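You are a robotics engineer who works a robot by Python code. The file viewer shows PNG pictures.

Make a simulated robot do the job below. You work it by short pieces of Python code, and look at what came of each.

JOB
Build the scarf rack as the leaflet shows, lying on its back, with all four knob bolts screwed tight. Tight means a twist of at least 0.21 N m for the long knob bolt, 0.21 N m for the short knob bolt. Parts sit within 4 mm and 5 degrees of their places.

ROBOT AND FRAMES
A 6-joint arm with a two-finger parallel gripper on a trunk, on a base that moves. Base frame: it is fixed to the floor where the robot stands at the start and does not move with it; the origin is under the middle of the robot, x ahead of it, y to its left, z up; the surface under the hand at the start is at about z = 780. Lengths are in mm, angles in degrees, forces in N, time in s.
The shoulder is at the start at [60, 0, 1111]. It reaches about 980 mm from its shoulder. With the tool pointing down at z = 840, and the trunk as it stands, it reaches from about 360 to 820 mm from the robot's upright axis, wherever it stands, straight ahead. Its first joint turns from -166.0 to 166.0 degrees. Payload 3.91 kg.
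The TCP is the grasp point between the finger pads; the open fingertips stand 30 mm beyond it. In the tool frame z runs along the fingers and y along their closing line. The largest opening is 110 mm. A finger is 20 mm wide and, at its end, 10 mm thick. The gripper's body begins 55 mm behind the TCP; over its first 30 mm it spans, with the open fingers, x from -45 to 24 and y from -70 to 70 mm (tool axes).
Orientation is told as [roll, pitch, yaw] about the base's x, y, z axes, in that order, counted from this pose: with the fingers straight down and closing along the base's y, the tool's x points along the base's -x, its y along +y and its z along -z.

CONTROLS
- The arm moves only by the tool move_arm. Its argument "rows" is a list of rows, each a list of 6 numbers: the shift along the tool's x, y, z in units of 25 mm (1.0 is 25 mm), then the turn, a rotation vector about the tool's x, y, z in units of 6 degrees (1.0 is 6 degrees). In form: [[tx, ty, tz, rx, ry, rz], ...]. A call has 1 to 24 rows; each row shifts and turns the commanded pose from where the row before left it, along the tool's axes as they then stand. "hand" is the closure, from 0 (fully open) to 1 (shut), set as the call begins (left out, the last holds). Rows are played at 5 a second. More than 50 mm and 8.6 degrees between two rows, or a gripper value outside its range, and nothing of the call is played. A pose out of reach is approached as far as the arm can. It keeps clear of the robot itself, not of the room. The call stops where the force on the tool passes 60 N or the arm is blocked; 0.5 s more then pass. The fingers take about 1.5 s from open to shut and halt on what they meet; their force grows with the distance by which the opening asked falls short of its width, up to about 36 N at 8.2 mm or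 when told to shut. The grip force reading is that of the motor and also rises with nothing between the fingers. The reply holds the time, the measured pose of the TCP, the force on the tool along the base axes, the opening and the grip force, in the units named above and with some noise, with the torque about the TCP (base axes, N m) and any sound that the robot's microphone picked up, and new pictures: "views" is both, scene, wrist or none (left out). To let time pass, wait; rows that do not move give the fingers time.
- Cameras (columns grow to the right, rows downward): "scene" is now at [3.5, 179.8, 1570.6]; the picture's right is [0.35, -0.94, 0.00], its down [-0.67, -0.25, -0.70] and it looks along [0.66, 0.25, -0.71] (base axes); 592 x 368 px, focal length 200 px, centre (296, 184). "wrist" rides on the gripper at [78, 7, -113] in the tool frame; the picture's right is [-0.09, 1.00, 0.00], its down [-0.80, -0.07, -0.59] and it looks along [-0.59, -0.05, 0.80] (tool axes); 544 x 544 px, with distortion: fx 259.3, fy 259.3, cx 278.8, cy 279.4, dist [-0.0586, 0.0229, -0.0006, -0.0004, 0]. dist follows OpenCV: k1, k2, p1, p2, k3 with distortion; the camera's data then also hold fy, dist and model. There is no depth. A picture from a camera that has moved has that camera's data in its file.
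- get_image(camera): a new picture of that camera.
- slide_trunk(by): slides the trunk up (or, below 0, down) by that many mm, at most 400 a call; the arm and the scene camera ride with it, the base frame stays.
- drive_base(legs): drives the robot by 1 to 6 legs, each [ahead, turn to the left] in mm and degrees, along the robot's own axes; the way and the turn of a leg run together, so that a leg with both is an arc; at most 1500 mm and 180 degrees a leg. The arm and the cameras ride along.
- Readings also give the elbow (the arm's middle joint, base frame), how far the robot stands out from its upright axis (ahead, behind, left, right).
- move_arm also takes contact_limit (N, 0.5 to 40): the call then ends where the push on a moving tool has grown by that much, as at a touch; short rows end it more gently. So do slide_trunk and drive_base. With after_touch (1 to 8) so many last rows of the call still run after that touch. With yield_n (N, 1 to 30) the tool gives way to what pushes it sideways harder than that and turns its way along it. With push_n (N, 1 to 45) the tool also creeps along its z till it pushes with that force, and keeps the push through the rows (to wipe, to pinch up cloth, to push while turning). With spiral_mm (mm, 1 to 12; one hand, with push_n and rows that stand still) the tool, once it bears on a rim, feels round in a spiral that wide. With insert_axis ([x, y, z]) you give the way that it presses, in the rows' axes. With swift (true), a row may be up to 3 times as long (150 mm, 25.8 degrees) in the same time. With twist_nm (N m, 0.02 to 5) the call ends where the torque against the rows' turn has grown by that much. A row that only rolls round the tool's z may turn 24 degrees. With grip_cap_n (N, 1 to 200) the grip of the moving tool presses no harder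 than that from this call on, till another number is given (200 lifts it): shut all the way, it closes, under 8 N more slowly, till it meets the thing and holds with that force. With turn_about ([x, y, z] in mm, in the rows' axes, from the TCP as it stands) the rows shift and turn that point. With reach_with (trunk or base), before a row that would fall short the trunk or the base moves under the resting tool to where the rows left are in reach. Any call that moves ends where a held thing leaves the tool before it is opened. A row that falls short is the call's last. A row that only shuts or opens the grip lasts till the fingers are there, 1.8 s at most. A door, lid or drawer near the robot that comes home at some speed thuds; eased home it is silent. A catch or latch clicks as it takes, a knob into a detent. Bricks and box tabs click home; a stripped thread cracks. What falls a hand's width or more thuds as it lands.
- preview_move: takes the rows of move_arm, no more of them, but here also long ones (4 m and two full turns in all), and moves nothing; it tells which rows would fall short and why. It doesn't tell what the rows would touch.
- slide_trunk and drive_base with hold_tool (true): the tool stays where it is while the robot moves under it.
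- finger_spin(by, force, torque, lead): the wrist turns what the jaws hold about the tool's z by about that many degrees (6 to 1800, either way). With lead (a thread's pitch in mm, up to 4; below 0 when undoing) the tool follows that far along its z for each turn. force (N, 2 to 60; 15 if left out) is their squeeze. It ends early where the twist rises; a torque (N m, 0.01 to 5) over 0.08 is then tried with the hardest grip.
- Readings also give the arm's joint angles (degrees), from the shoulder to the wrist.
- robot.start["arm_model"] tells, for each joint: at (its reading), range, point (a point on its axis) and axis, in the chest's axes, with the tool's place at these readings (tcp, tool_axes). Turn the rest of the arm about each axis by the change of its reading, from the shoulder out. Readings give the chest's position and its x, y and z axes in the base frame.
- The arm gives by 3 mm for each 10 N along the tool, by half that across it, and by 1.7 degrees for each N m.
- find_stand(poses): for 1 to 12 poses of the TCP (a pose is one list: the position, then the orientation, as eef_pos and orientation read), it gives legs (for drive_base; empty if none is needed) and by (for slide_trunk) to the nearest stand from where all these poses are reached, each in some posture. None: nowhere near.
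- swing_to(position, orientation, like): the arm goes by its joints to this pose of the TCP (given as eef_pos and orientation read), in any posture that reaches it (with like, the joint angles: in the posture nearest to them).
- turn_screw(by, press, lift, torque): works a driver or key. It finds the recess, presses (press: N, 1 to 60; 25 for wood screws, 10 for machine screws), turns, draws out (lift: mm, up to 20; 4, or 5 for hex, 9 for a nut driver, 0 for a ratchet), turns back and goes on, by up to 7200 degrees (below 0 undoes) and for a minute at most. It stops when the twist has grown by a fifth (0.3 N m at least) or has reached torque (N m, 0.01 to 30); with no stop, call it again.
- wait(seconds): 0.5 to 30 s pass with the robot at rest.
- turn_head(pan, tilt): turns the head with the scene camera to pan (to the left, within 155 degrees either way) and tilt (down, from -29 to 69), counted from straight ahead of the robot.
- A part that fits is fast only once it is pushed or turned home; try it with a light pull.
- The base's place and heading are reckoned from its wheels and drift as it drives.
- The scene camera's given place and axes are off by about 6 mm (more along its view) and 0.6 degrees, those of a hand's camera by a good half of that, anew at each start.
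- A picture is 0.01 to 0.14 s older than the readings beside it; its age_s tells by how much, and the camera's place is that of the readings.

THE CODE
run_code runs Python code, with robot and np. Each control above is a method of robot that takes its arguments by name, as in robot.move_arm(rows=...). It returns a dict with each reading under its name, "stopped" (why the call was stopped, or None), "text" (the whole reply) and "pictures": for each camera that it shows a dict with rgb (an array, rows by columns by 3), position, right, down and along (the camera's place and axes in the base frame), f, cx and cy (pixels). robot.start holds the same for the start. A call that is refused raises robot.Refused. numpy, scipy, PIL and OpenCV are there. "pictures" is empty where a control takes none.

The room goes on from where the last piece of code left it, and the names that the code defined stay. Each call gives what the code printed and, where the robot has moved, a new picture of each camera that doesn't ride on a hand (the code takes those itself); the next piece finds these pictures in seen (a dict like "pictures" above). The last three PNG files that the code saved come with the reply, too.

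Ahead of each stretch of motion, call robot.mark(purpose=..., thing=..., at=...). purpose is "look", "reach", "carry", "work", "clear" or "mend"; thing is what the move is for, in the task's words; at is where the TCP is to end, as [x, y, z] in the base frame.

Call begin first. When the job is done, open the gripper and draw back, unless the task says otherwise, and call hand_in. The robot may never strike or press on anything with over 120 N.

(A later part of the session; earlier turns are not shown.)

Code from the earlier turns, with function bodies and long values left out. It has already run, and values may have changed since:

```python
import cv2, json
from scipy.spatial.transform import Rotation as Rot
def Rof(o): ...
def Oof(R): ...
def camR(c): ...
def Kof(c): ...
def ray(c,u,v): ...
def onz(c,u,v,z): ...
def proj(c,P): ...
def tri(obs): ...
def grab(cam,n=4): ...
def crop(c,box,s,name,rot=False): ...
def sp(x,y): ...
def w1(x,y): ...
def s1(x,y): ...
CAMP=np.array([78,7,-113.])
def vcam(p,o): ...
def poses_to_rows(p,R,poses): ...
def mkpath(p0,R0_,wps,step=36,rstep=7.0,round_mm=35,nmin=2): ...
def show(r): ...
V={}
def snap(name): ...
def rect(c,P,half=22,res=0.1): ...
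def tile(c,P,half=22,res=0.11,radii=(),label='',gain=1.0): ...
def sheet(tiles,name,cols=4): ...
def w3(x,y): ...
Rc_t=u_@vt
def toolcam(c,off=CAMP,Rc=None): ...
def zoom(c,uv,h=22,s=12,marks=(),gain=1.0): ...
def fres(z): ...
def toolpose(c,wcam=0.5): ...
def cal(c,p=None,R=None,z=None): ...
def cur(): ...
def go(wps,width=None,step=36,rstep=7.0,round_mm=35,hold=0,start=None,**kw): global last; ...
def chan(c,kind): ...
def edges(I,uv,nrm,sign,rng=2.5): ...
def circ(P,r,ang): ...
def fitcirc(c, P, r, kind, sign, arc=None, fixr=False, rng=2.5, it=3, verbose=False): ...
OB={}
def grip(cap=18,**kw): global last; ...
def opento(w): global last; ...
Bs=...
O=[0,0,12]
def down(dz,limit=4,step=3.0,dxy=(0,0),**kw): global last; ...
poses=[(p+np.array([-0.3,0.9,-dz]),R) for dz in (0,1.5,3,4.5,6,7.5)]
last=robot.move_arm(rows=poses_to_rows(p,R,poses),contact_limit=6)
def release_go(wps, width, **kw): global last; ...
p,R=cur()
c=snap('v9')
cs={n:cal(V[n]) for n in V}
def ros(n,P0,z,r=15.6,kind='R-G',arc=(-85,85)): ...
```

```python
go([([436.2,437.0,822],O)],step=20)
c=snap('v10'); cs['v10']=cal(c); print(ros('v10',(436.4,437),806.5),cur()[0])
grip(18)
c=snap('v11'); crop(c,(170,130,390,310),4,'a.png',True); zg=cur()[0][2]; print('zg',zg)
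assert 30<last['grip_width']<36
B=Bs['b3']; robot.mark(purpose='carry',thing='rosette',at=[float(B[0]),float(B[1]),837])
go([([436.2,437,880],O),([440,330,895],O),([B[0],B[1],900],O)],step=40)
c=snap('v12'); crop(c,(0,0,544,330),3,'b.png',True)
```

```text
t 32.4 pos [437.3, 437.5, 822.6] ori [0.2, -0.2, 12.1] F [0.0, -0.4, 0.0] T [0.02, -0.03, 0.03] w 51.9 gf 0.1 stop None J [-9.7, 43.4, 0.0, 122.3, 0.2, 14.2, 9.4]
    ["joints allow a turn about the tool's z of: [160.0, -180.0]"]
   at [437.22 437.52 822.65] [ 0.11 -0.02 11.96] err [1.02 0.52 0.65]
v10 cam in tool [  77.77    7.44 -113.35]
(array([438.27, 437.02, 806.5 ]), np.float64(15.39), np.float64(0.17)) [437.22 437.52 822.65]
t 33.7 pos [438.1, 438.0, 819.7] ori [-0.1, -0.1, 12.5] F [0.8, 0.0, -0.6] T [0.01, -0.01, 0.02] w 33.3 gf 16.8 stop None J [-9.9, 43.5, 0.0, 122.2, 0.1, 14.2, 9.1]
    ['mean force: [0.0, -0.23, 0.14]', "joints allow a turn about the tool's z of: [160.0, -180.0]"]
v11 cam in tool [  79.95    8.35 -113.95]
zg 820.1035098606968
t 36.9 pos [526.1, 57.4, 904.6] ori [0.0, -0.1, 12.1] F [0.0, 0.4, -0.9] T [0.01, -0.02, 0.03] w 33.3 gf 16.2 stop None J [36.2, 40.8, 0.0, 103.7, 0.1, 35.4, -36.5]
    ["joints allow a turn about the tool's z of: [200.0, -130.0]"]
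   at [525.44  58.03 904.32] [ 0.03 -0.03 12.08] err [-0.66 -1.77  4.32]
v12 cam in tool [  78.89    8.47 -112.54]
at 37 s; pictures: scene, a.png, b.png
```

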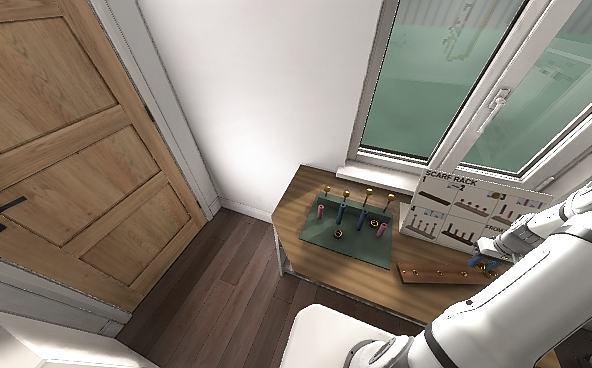

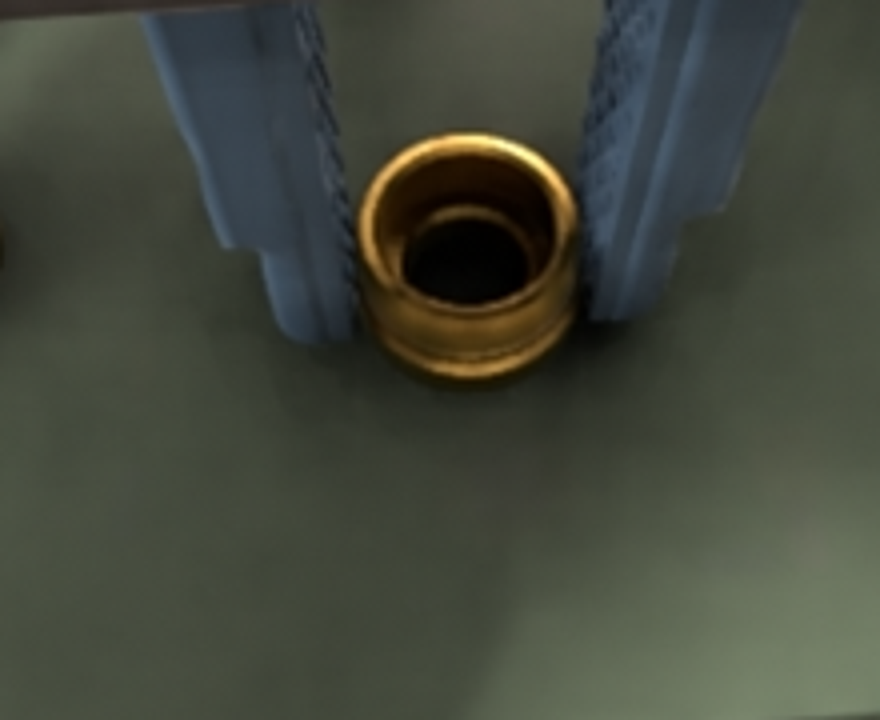

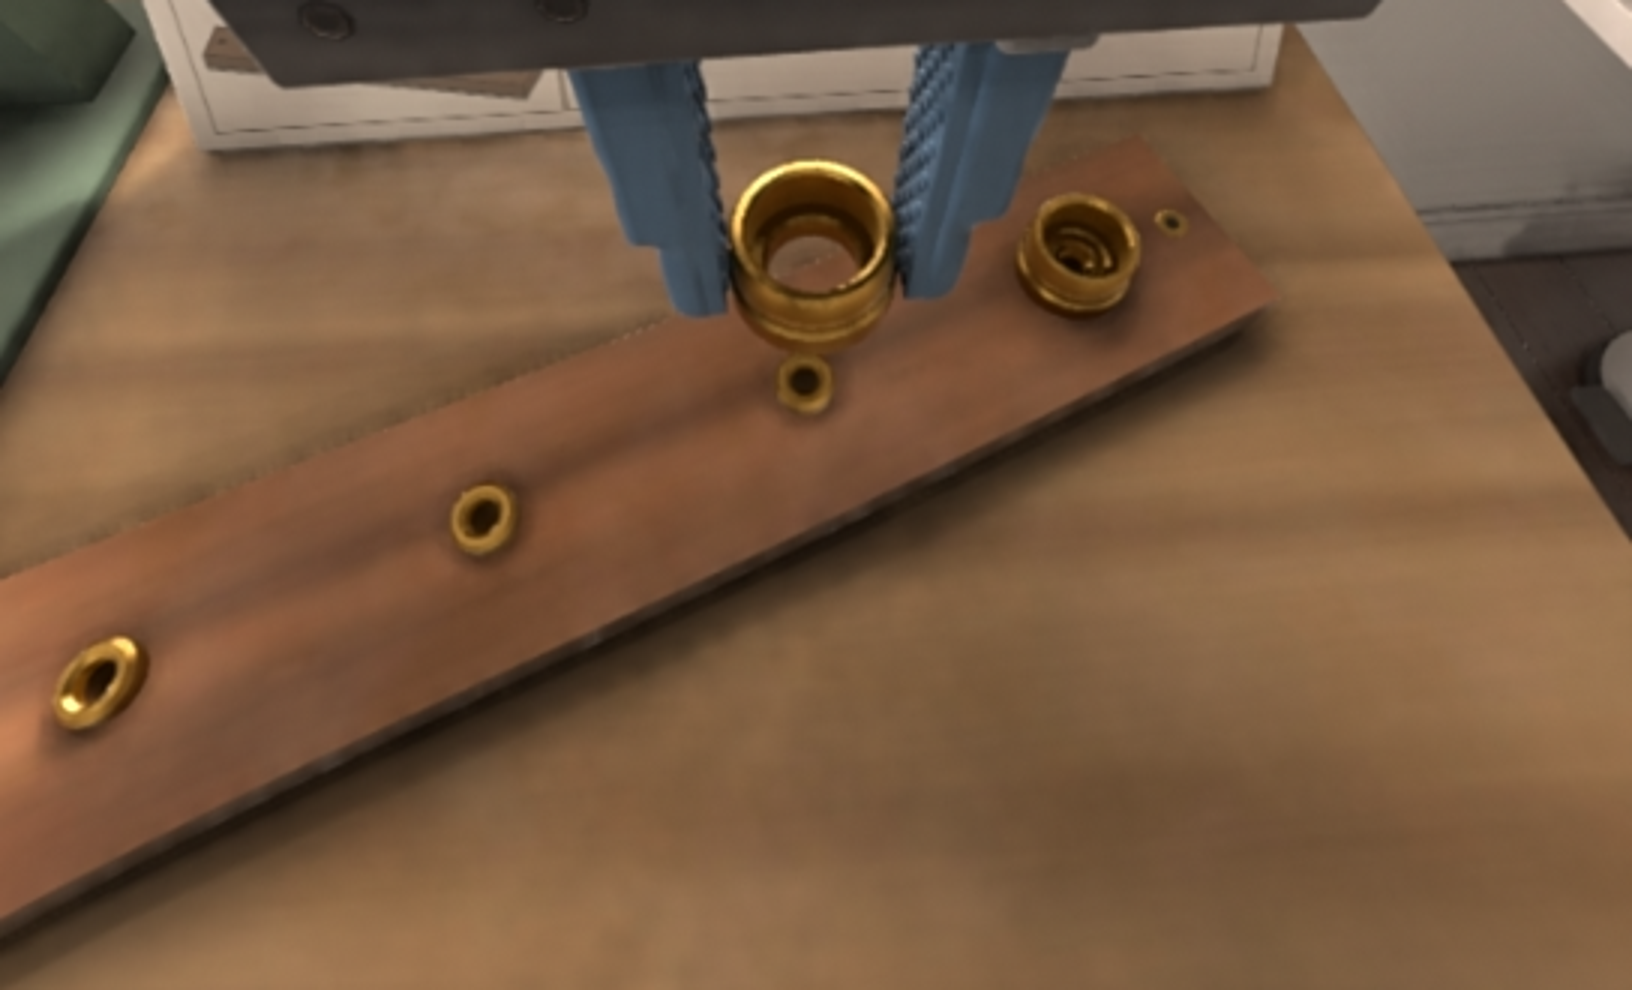

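```python
def shift(a,b,box):
    A=cv2.cvtColor(V[a]['rgb'],cv2.COLOR_RGB2GRAY)[box[1]:box[3],box[0]:box[2]].astype(np.float32); B_=cv2.cvtColor(V[b]['rgb'],cv2.COLOR_RGB2GRAY)[box[1]:box[3],box[0]:box[2]].astype(np.float32)
    w=np.eye(2,3,dtype=np.float32); cc,w=cv2.findTransformECC(A,B_,w,cv2.MOTION_TRANSLATION); return w[:,2],cc
cs={n:cal(V[n]) for n in V}
for P in ([427.5,529.5,800],[401,294.6,783],[380,400,783]):
    uv=proj(cs['v10'],P)[0]; b=[int(max(0,uv[0]-30)),int(uv[1]-30),int(uv[0]+30),int(uv[1]+30)]
    try: print(uv,shift('v10','v11',b),'by readings',proj(cs['v11'],P)[0]-uv)
    except Exception as e: print(uv,e)
# FK from the joints
am=robot.start['arm_model']
def fk(J):
    p=np.array(am['tcp'],float); R=np.array(am['tool_axes'],float).T
    for i in reversed(range(7)):
        ax=np.array(am['axis'][i]); 
        if not ax.any(): continue
        Q=Rot.from_rotvec(ax/np.linalg.norm(ax)*np.radians(J[i]-am['at'][i])).as_matrix(); o=np.array(am['point'][i])
        p=o+Q@(p-o); R=Q@R
    C=np.array([[0.9786, 0.2059, -0.0006], [-0.2059, 0.9786, -0.0001], [0.0005, 0.0002, 1.0]]).T
    return np.array([-21.5,266.4,1111.1])+C@p, C@R
for n,c in V.items(): p,R=fk(c['J']); print(n,'fk',p,Oof(R),'eef-fk',c['eef']-p,'cam-fk',toolpose(c,1)[0]-p, Oof(toolpose(c)[1]))
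print(last['chest position'],last['trunk travel left (down, up)'],last['chest axes'])
```

```text
[425.09 250.64] (array([-1.81,  1.73], dtype=float32), 0.9884808892567932) by readings [-0.33  3.63]
[ 15.87 145.74] (array([-3.19, -2.65], dtype=float32), 0.9918446199628856) by readings [-6.35 -1.37]
[212.6  126.75] (array([-0.22, -0.75], dtype=float32), 0.9948075225622381) by readings [-2.1   0.45]
v1 fk [ 476.42  272.12 1069.27] [-0.06  0.14 11.95] eef-fk [ 1.78  0.48 -0.07] cam-fk [-0.21 -0.06 -0.96] [-0.09  0.15 11.94]
v2 fk [453.15 345.4  935.93] [-0.14  0.13 11.95] eef-fk [ 1.35  0.2  -0.93] cam-fk [-0.3   0.75 -0.54] [-0.07  0.23 11.86]
v3 fk [457.33 344.52 847.07] [ 0.04 -0.28 11.99] eef-fk [1.07 0.28 0.63] cam-fk [-0.97 -0.69 -0.23] [ 0.12 -0.33 11.93]
v4 fk [456.76 342.86 822.46] [-0.16  0.23 11.96] eef-fk [-0.36  0.14  0.54] cam-fk [ 0.16  0.63 -0.47] [-0.21  0.17 11.93]
v5 fk [576.38 -19.37 900.54] [ 0.06  0.1  11.98] eef-fk [0.22 0.17 0.86] cam-fk [-1.79 -0.34 -0.27] [ 0.17  0.15 12.03]
v6 fk [573.49 -19.02 840.25] [ 0.06  0.1  11.98] eef-fk [ 0.41 -0.28 -0.55] cam-fk [-1.91  1.36  0.09] [ 0.22  0.1  11.99]
v7 fk [573.55 -17.31 837.81] [ 0.02 -0.13 12.03] eef-fk [ 1.35  0.81 -0.11] cam-fk [ 0.21 -0.03 -0.92] [ 0.12 -0.07 11.95]
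v8 fk [571.93 -17.6  871.59] [ 0.03 -0.14 12.03] eef-fk [1.17 0.8  0.81] cam-fk [-0.12  0.77  0.1 ] [-0.01 -0.14 12.05]
v9 fk [434.25 435.63 883.68] [-0.02 -0.08 12.07] eef-fk [-0.35  0.07  0.42] cam-fk [-1.15  0.09  0.84] [-0.04 -0.01 11.94]
v10 fk [437.38 437.19 821.45] [ 0.06 -0.06 11.99] eef-fk [-0.08  0.31  1.15] cam-fk [-0.23  0.34  1.26] [ 0.11 -0.02 11.96]
v11 fk [437.28 438.68 820.92] [ 0.04 -0.07 12.58] eef-fk [ 0.82 -0.68 -1.22] cam-fk [-1.62  0.46 -0.42] [ 0.08 -0.01 12.45]
v12 fk [525.45  58.12 904.83] [-0.02 -0.09 12.1 ] eef-fk [ 0.65 -0.72 -0.23] cam-fk [-0.67  0.54 -0.79] [ 0.03 -0.03 12.08]
[-21.4, 266.5, 1111.1] [-536.0, 74.0] [[0.9786, 0.2058, -0.0002], [-0.2058, 0.9786, -0.0001], [0.0002, 0.0001, 1.0]]
at 37 s; pictures: none, as the robot has not moved
```

```python
def toolpose(c,wcam=None):
    Rk=camR(c).T@Rc_t; u_,_,vt=np.linalg.svd(Rk); Rk=u_@vt
    pk=c['position']-Rk@CAMP
    if wcam==1: return pk,Rk
    pf,Rf=fk(c['J']); u_,_,vt=np.linalg.svd(Rk+Rf); 
    return 0.25*(pk+[0.7,-0.2,0.2])+0.25*(c['eef']-[0.6,0.1,0.1])+0.5*pf,u_@vt
def cur():
    c=dict(robot.get_image(camera='wrist')['pictures']['wrist']); c['eef']=np.array(last['eef_pos']); c['J']=last['joint angles']
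    return toolpose(c)
cs={n:cal(V[n]) for n in V}
def darkc(c,P,r=6.0):
    P=np.array(P,float)
    for i in range(3):
        im=rect(c,P,8,0.1).astype(float).mean(2); n=im.shape[0]; g=(np.arange(n)-(n-1)/2)*.1
        X=-g[:,None]+0*g[None,:]; Y=-g[None,:]+0*g[:,None]; m=X**2+Y**2<r*r
        lo=np.percentile(im[m],3); hi=np.percentile(im[m],75); w=np.clip((lo+0.55*(hi-lo))-im,0,0.3*(hi-lo))*m
        P[:2]+=[(w*X).sum()/w.sum(),(w*Y).sum()/w.sum()]
    return P
for nm,ns in (('b4',('v1','v5')),('b3',('v1','v5','v8','v12')),('b2',('v1','v2','v5','v12')),('b1',('v1','v2','v3','v12'))):
    ob=[]
    for n in ns:
        P=darkc(cs[n],[*Bs[nm][:2],804]); print(nm,n,P); ob.append((cs[n],*proj(cs[n],P)[0]))
    print('   ',*tri(ob))
ob=[]
for n in ('v8','v12'):
    P,rr,sd=ros(n,(573,-17),821.5,kind='G-B'); print('placed',n,P,rr,sd); ob.append((cs[n],*proj(cs[n],P)[0]))
print(*tri(ob))
def held(n,dz,kind='R-B'):
    p,R=toolpose(V[n]); P,rr,sd,ok=fitcirc(cs[n],p-[0,0,dz],15.6,kind,-1,(-60,60),fixr=True,rng=3); return P-p,round(sd,2)
print(held('v5',16),held('v12',15),held('v11',15),toolpose(V['v11'])[0],toolpose(V['v4'])[0],toolpose(V['v7'])[0],toolpose(V['v12'])[0])
```

```text
b4 v1 [573.56 -18.84 804.  ]
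b4 v5 [572.8  -17.17 804.  ]
    [572.33 -17.22 806.1 ] [array([-0. , -0.2]), array([0. , 0.3])]
b3 v1 [526.83  58.47 804.  ]
b3 v5 [526.47  59.75 804.  ]
b3 v8 [526.41  59.65 804.  ]
b3 v12 [526.31  59.04 804.  ]
    [526.22  59.13 805.17] [array([-0. , -0.2]), array([-0.1, -0.2]), array([0., 0.]), array([0.1, 0.4])]
b2 v1 [480.04 135.89 804.  ]
b2 v2 [480.06 136.66 804.  ]
b2 v5 [480.2  136.76 804.  ]
b2 v12 [480.  136.1 804. ]
    [480.08 136.29 804.07] [array([0.3, 0.1]), array([-0.4,  0. ]), array([-0.4, -0.3]), array([0.2, 0.2])]
b1 v1 [433.24 213.26 804.  ]
b1 v2 [433.46 214.22 804.  ]
b1 v3 [433.96 214.3  804.  ]
b1 v12 [434.08 213.08 804.  ]
    [433.81 213.56 803.18] [array([0.3, 0.5]), array([-0.2,  0.2]), array([-0.4, -0.8]), array([ 0. , -0.4])]
placed v8 [572.51 -17.26 821.5 ] 14.95 0.16
placed v12 [572.3  -17.65 821.5 ] 15.05 0.17
[571.99 -17.35 822.26] [array([-0.1, -0.2]), array([0.1, 0.2])]
(array([ -1.17,   0.14, -16.  ]), np.float64(0.07)) (array([ -0.14,   0.04, -15.  ]), np.float64(0.09)) (array([ -0.41,  -0.24, -15.  ]), np.float64(0.08)) [437.11 438.55 820.54] [456.73 342.98 822.5 ] [573.96 -17.19 837.58] [525.47  58.   904.6 ]
at 37 s; pictures: none, as the robot has not moved
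```

```python
Bs=dict(b1=np.array([433.8,213.6,806.]),b2=np.array([480.0,136.3,806.]),b3=np.array([526.2,59.3,806.]),b4=np.array([572.4,-17.3,806.]))
def seat(tgt,zpre,zend,limit=7,step=2.5,o=None,fast=22):
    global last
    go([([tgt[0]-0.4,tgt[1],zpre],O if o is None else o)],step=fast)
    p,R=cur(); e=np.array(tgt[:2])-p[:2]; print('   corr',e)
    down(p[2]-zend,limit,step,dxy=e*0.7)
seat([526.5,59.1],847,828)
c=snap('v13'); crop(c,(170,130,390,310),6,'b.png',True)
```

```text
t 38.1 pos [527.4, 60.6, 846.4] ori [0.0, -0.1, 12.0] F [0.4, -0.4, -1.1] T [0.0, 0.0, 0.02] w 33.3 gf 16.3 stop None J [35.9, 47.5, 0.0, 102.9, 0.2, 29.6, -36.3]
    ["joints allow a turn about the tool's z of: [200.0, -130.0]"]
   at [526.85  60.97 845.75] [ 0.09 -0.03 12.04] err [ 0.75  1.87 -1.25]
   corr [-0.35 -1.87]
t 40.1 pos [526.1, 58.9, 836.5] ori [0.2, -0.2, 12.0] F [0.2, 1.9, 1.1] T [0.08, -0.01, -0.02] w 33.1 gf 17.7 stop stopped in row 8: the force on the tool changed by as much as was asked; the commanded pose now lies on the row's line, as far along as the tool got J [36.2, 48.7, 0.0, 102.6, 0.7, 28.7, -36.9]
    ["joints allow a turn about the tool's z of: [200.0, -130.0]", "stopped in row 8: the force on the tool changed by as much as was asked; the commanded pose now lies on the row's line, as far along as the tool got"]
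   at [525.94  59.02 835.87] [ 0.25 -0.18 11.98]
v13 cam in tool [  78.58    7.88 -112.95]
at 40 s; pictures: scene, b.png
```

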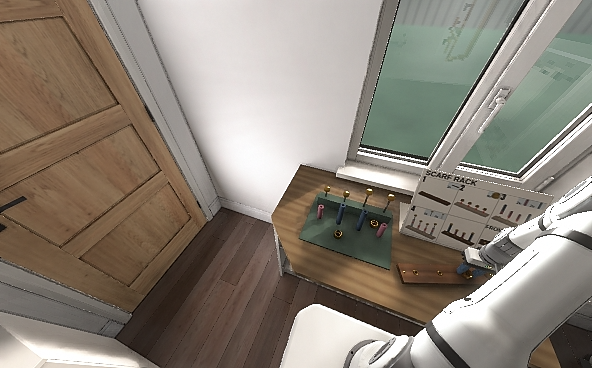

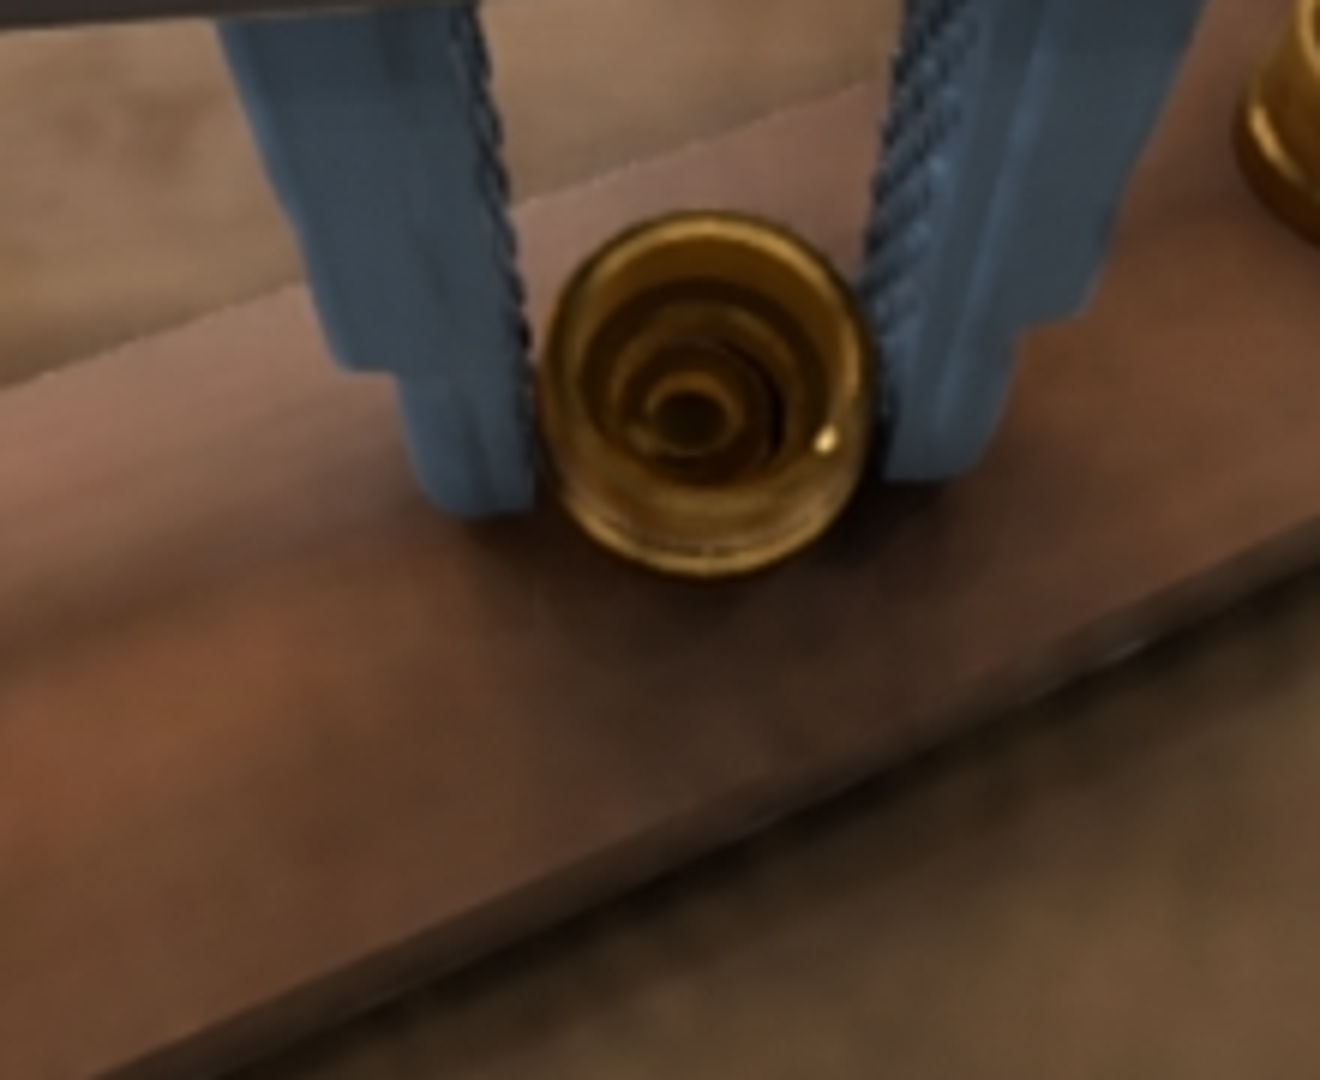

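```python
sheet([zoom(V[n],(272,242),h=38,s=9,gain=1.7)[::-1,::-1] for n in ('v12','v13','v7','v11')],'a.png',2)
```

```text
at 40 s; pictures: a.png
```

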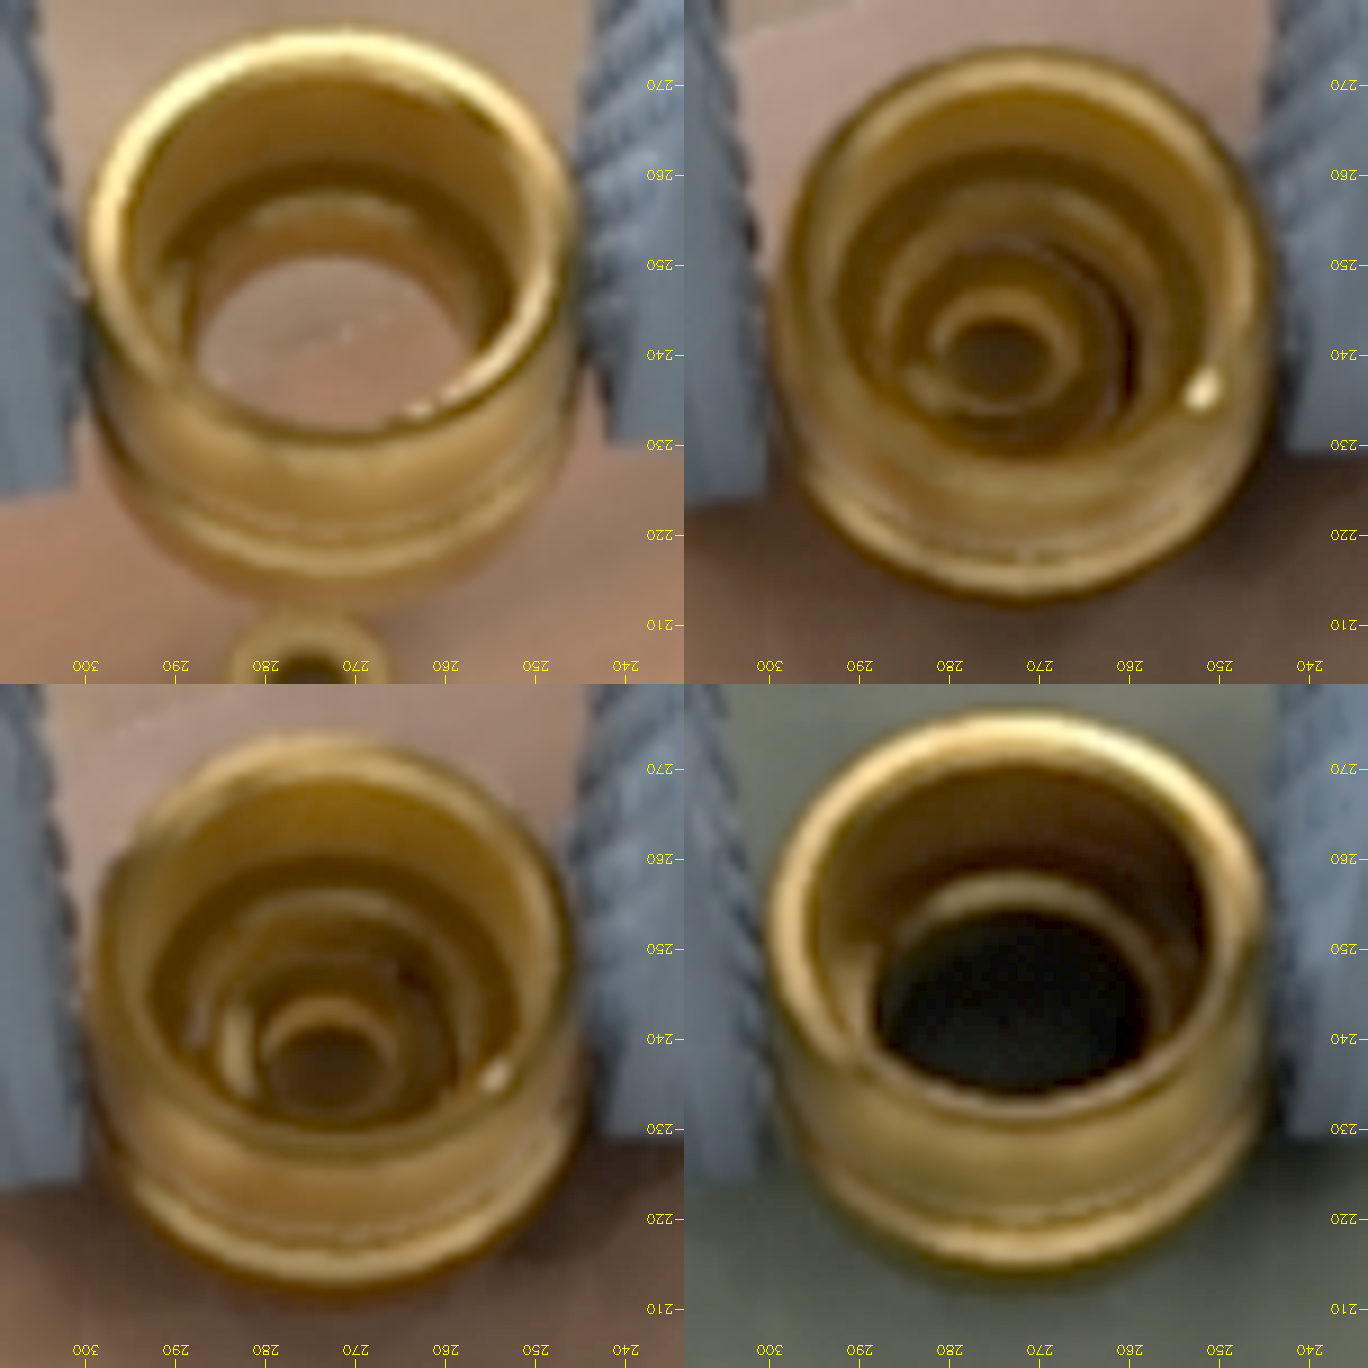

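```python
robot.mark(purpose='work',thing='rosette',at=[526.7,60.2,835])
def nudge(dxy,dzs=(0,1.5,3,4.5,6),limit=6):
    global last
    p,R=cur(); poses=[(p+np.array([dxy[0],dxy[1],-dz]),R) for dz in dzs]
    last=robot.move_arm(rows=poses_to_rows(p,R,poses),contact_limit=limit); show(last); print('   at',cur()[0])
nudge((0.7,1.2))
c=snap('v14')
sheet([zoom(V[n],(272,242),h=38,s=9,gain=1.7)[::-1,::-1] for n in ('v13','v14')],'a.png',2)
```

```text
t 41.6 pos [528.1, 58.3, 834.6] ori [0.1, 0.2, 12.0] F [0.9, 1.2, 1.4] T [0.08, -0.01, 0.0] w 33.1 gf 16.7 stop stopped in row 5: the force on the tool changed by as much as was asked; the commanded pose now lies on the row's line, as far along as the tool got J [36.0, 48.8, 0.0, 102.4, 0.0, 29.1, -36.0]
    ["joints allow a turn about the tool's z of: [200.0, -130.0]", "stopped in row 5: the force on the tool changed by as much as was asked; the commanded pose now lies on the row's line, as far along as the tool got"]
   at [526.49  59.28 835.18]
v14 cam in tool [  80.25    9.3  -114.5 ]
at 42 s; pictures: scene, a.png
```

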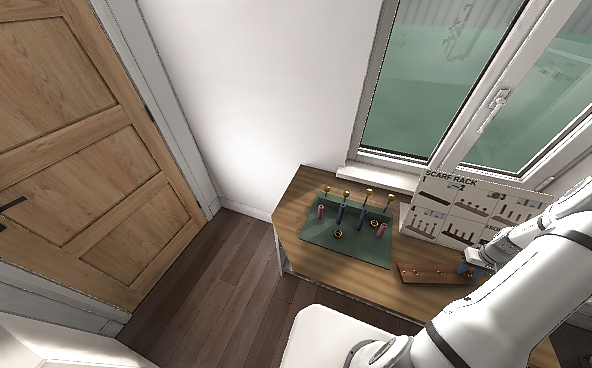

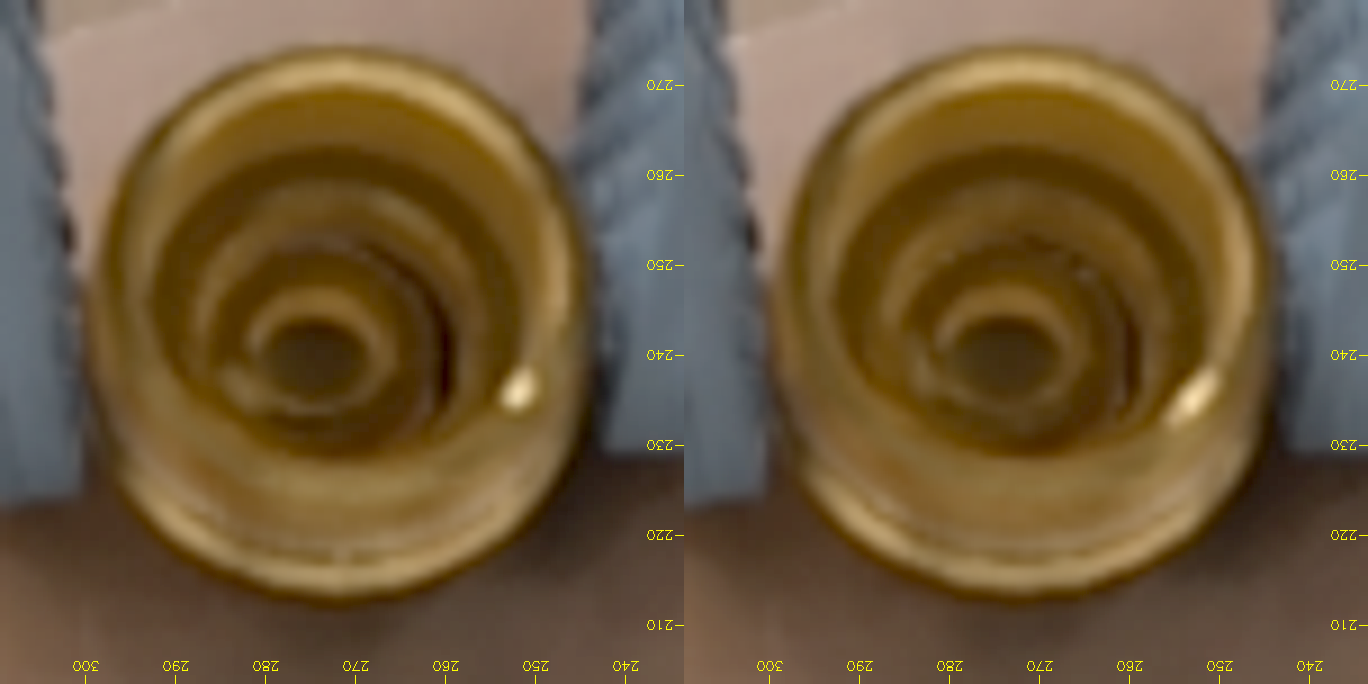

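```python
p,R=cur()
robot.mark(purpose='clear',thing='rosette',at=[float(p[0]),float(p[1]),870])
release_go([([p[0],p[1],870],O)],52,step=25)
c=snap('v15'); crop(c,(0,0,544,330),3,'b.png',True)
cs['v15']=cal(c)
sheet([zoom(V[n],(273,222),h=34,s=10,gain=1.7)[::-1,::-1] for n in ('v8','v15')],'a.png',2)
print(ros('v15',(526.3,59.3),821.8,kind='G-B'),ros('v15',(572.3,-17.4),821.8,kind='G-B'))
```

```text
t 43.0 pos [527.6, 60.2, 870.0] ori [-0.3, -0.1, 11.9] F [-0.6, -0.5, 1.1] T [-0.01, 0.01, 0.02] w 52.2 gf 0.0 stop None J [35.8, 44.7, 0.0, 103.3, -0.6, 31.8, -35.4]
    ["joints allow a turn about the tool's z of: [200.0, -130.0]"]
   at [527.2   60.22 870.16] [-0.34  0.06 11.95] err [0.71 0.93 0.16]
v15 cam in tool [  78.77    8.28 -113.78]
(array([525.06,  60.41, 821.8 ]), np.float64(14.62), np.float64(0.18)) (array([572.24, -16.57, 821.8 ]), np.float64(13.67), np.float64(0.3))
at 43 s; pictures: scene, b.png, a.png
```

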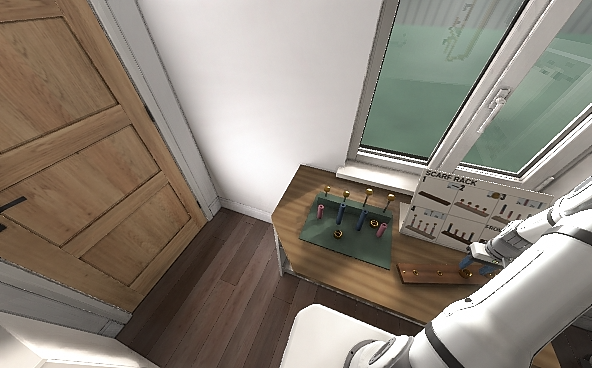

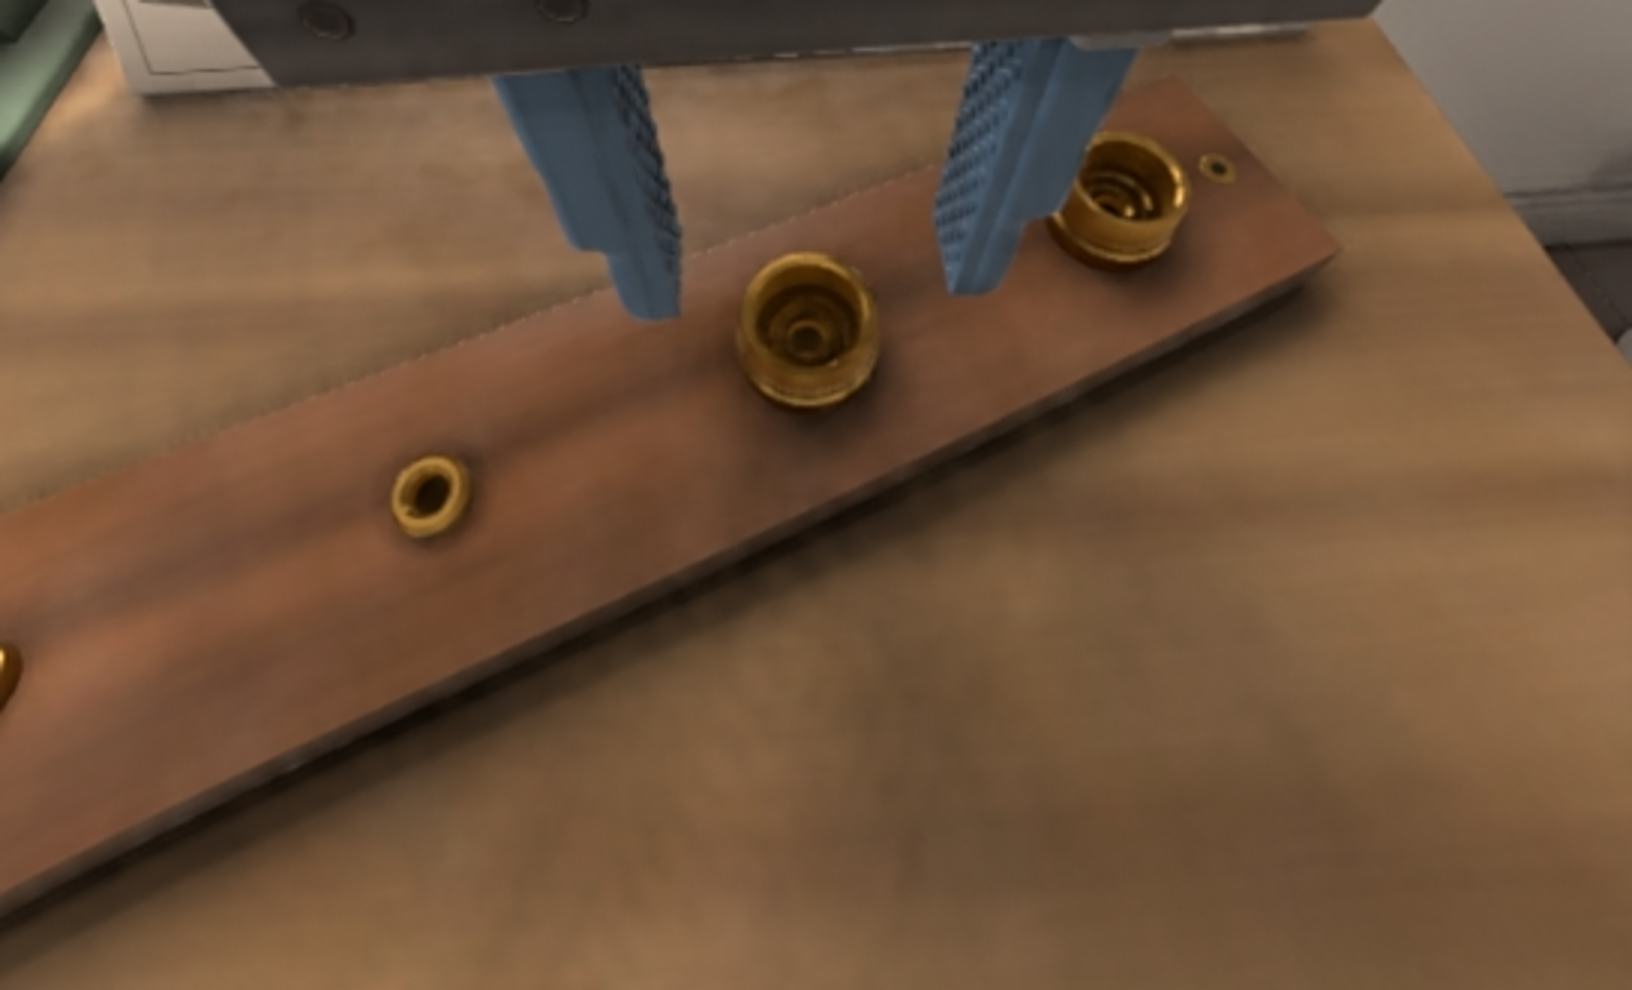

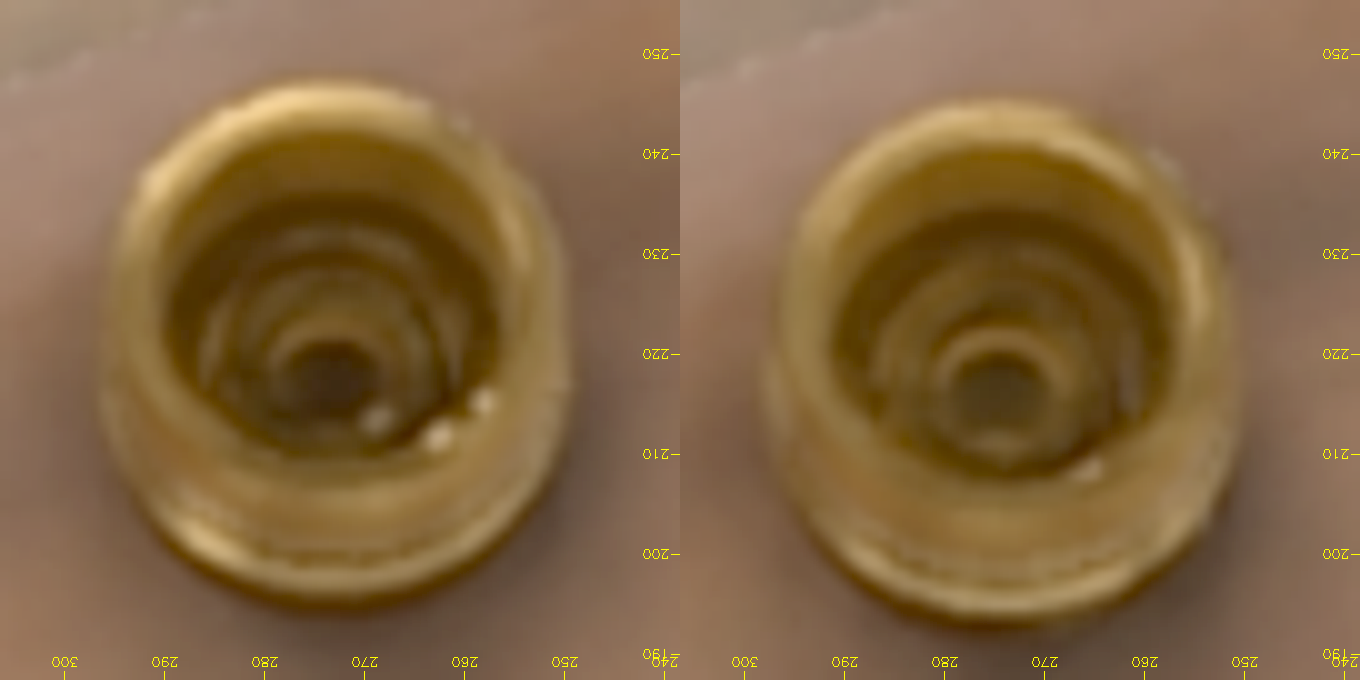

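```python
S2=grab('scene',12)
robot.mark(purpose='reach',thing='rosette',at=[427.5,529.5,822])
go([([510,90,895],O),([425,400,895],O),([427.5,529.5,885],O)],step=40)
c=snap('v16'); cs['v16']=cal(c); crop(c,(0,0,544,544),2,'b.png',True)
print(ros('v16',(427.5,529.5),806.5))
for nm,P0,kind in (('s1',(493,556.5),'B-G'),('p1',(475,646.5),'R-G'),('s2',(511,466),'B-G')):
    print(nm,fitcirc(cs['v16'],[*P0,783.5],11.7,kind,-1,(100,260),rng=3))
crop(S2,(295,175,405,275),12,'a.png')
```

```text
t 46.1 pos [429.1, 531.0, 886.4] ori [0.0, -0.3, 11.9] F [0.2, 0.4, -0.2] T [-0.03, -0.04, 0.0] w 52.2 gf 0.1 stop None J [-20.9, 36.8, 0.0, 117.6, -0.1, 25.3, 20.9]
    ["joints allow a turn about the tool's z of: [150.0, -190.0]"]
   at [428.13 530.52 886.1 ] [ 0.03 -0.31 11.97] err [0.63 1.02 1.1 ]
v16 cam in tool [  79.75    7.22 -111.92]
(array([426.74, 529.09, 806.5 ]), np.float64(15.62), np.float64(0.15))
s1 (array([494.4 , 553.82, 783.5 ]), np.float64(11.581895271632158), np.float64(0.149943476904839), np.float64(1.0))
p1 (array([476.25, 644.27, 783.5 ]), np.float64(12.055999666076804), np.float64(0.17092859895397566), np.float64(1.0))
s2 (array([511.48, 467.32, 783.5 ]), np.float64(12.824281783678437), np.float64(0.740335333894553), np.float64(0.5151515151515151))
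at 46 s; pictures: scene, b.png, a.png
```

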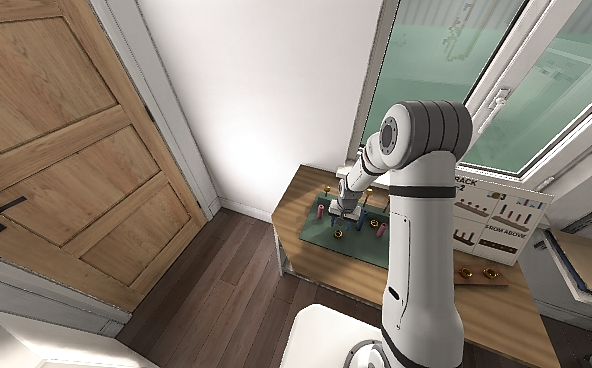

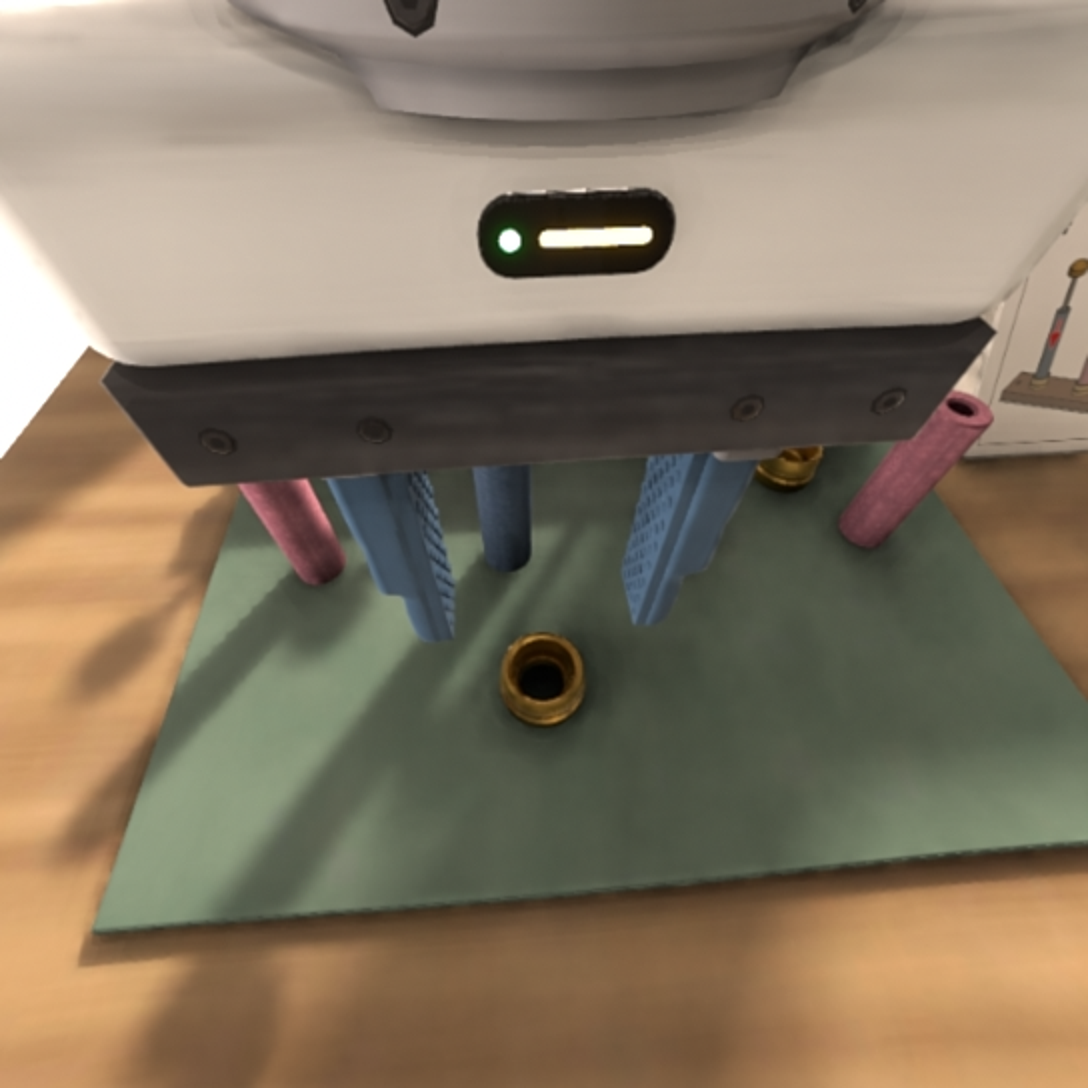

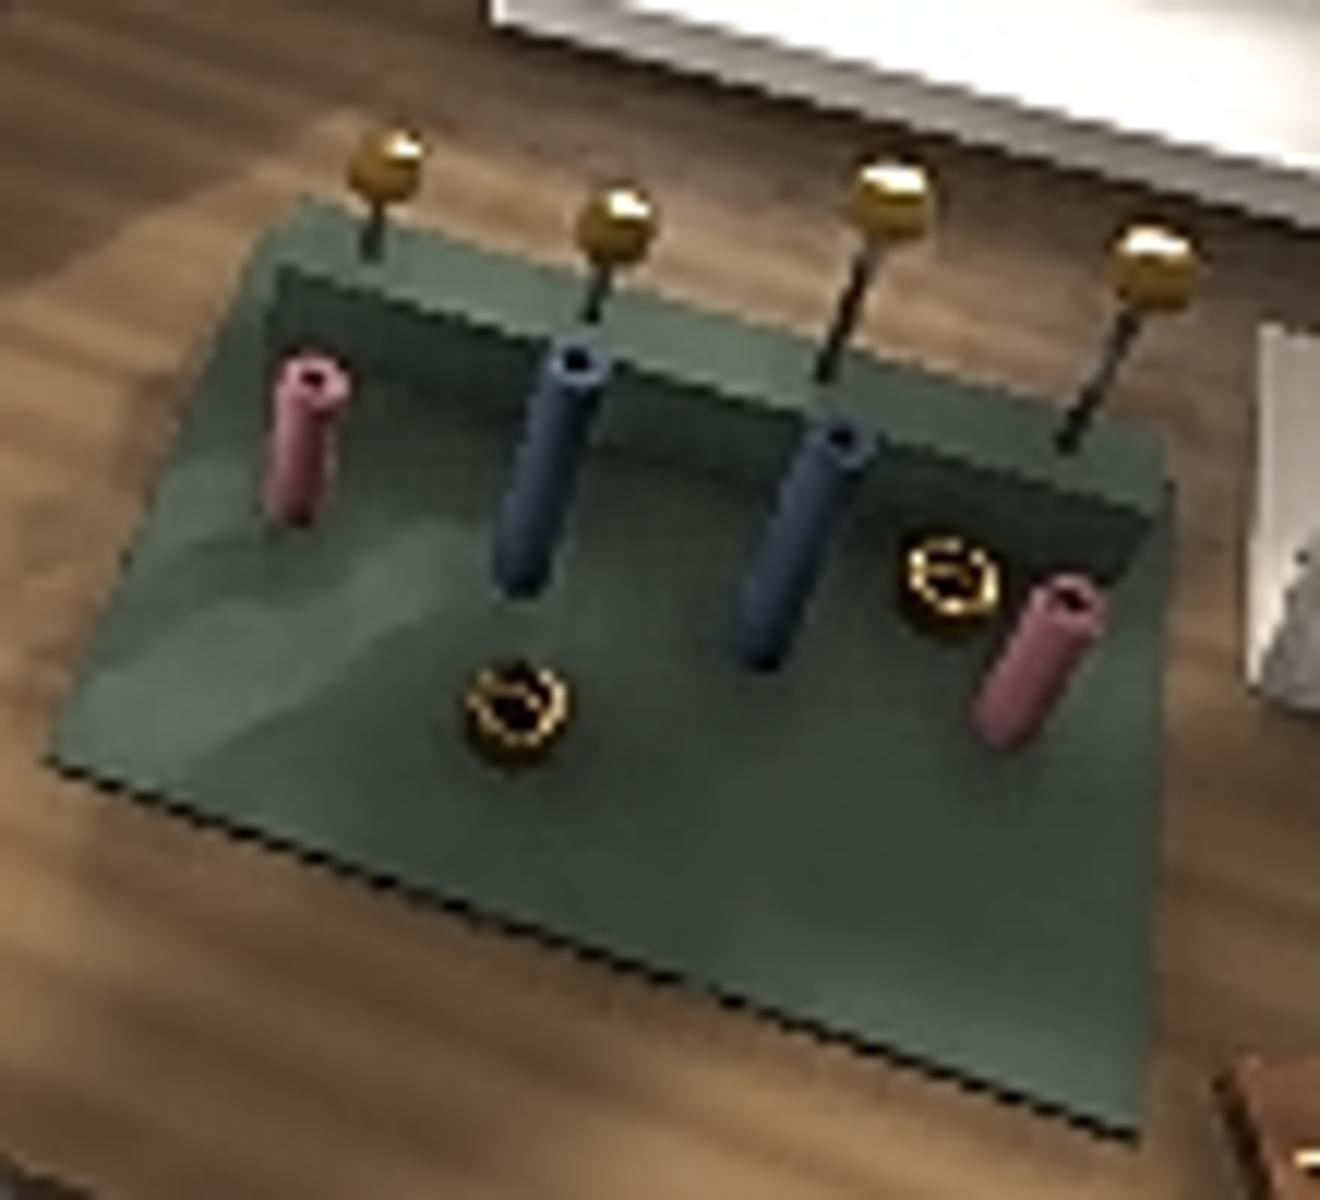

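```python
go([([426.2,529.1,821.5],O)],step=20)
c=snap('v17')
grip(16)
c=snap('v18'); crop(c,(170,130,390,310),4,'a.png',True); zg=cur()[0][2]; print('zg',zg)
assert 30<last['grip_width']<36
B=Bs['b2']; robot.mark(purpose='carry',thing='rosette',at=[float(B[0]),float(B[1]),837])
go([([426,529,880],O),([425,380,895],O),([B[0],B[1],902],O)],step=40)
c=snap('v19'); crop(c,(0,0,544,330),3,'b.png',True)
cs={n:cal(V[n]) for n in V}
print(darkc(cs['v19'],[*Bs['b2'][:2],804.5]),darkc(cs['v19'],[*Bs['b1'][:2],804.5]),held('v19',zg-806.3),held('v18',zg-806.3))
```

```text
t 47.6 pos [427.2, 527.0, 822.6] ori [0.0, 0.4, 11.9] F [0.2, 0.8, 0.9] T [-0.03, 0.0, -0.02] w 52.2 gf 0.0 stop None J [-20.7, 45.2, 0.0, 116.5, 0.2, 18.6, 20.4]
    ["joints allow a turn about the tool's z of: [150.0, -190.0]"]
   at [426.21 527.29 821.91] [-0.05  0.3  11.96] err [ 0.01 -1.81  0.41]
v17 cam in tool [  79.09    8.12 -111.95]
t 49.1 pos [427.1, 527.0, 822.8] ori [0.1, -0.1, 11.9] F [-0.1, -0.6, 0.5] T [-0.02, -0.03, -0.03] w 34.1 gf 13.3 stop None J [-20.7, 45.1, 0.0, 116.7, 0.1, 18.1, 20.5]
    ['mean force: [-0.09, 0.0, 0.04]', "joints allow a turn about the tool's z of: [150.0, -190.0]"]
v18 cam in tool [  79.12    7.92 -111.92]
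zg 822.0474170850603
t 52.8 pos [482.3, 137.9, 901.6] ori [0.1, -0.1, 12.0] F [-0.5, -0.3, -1.0] T [-0.03, -0.02, -0.04] w 34.1 gf 13.2 stop None J [29.6, 35.1, 0.0, 117.3, 0.2, 27.6, -29.9]
    ["joints allow a turn about the tool's z of: [200.0, -140.0]"]
   at [481.07 137.65 901.41] [ 0.11 -0.03 11.95] err [ 1.07  1.35 -0.59]
v19 cam in tool [  79.69    8.18 -113.13]
[479.38 137.58 804.5 ] [433.59 214.31 804.5 ] (array([  2.39,   0.63, -15.75]), np.float64(0.09)) (array([  2.36,   0.3 , -15.75]), np.float64(0.11))
at 53 s; pictures: scene, a.png, b.png
```

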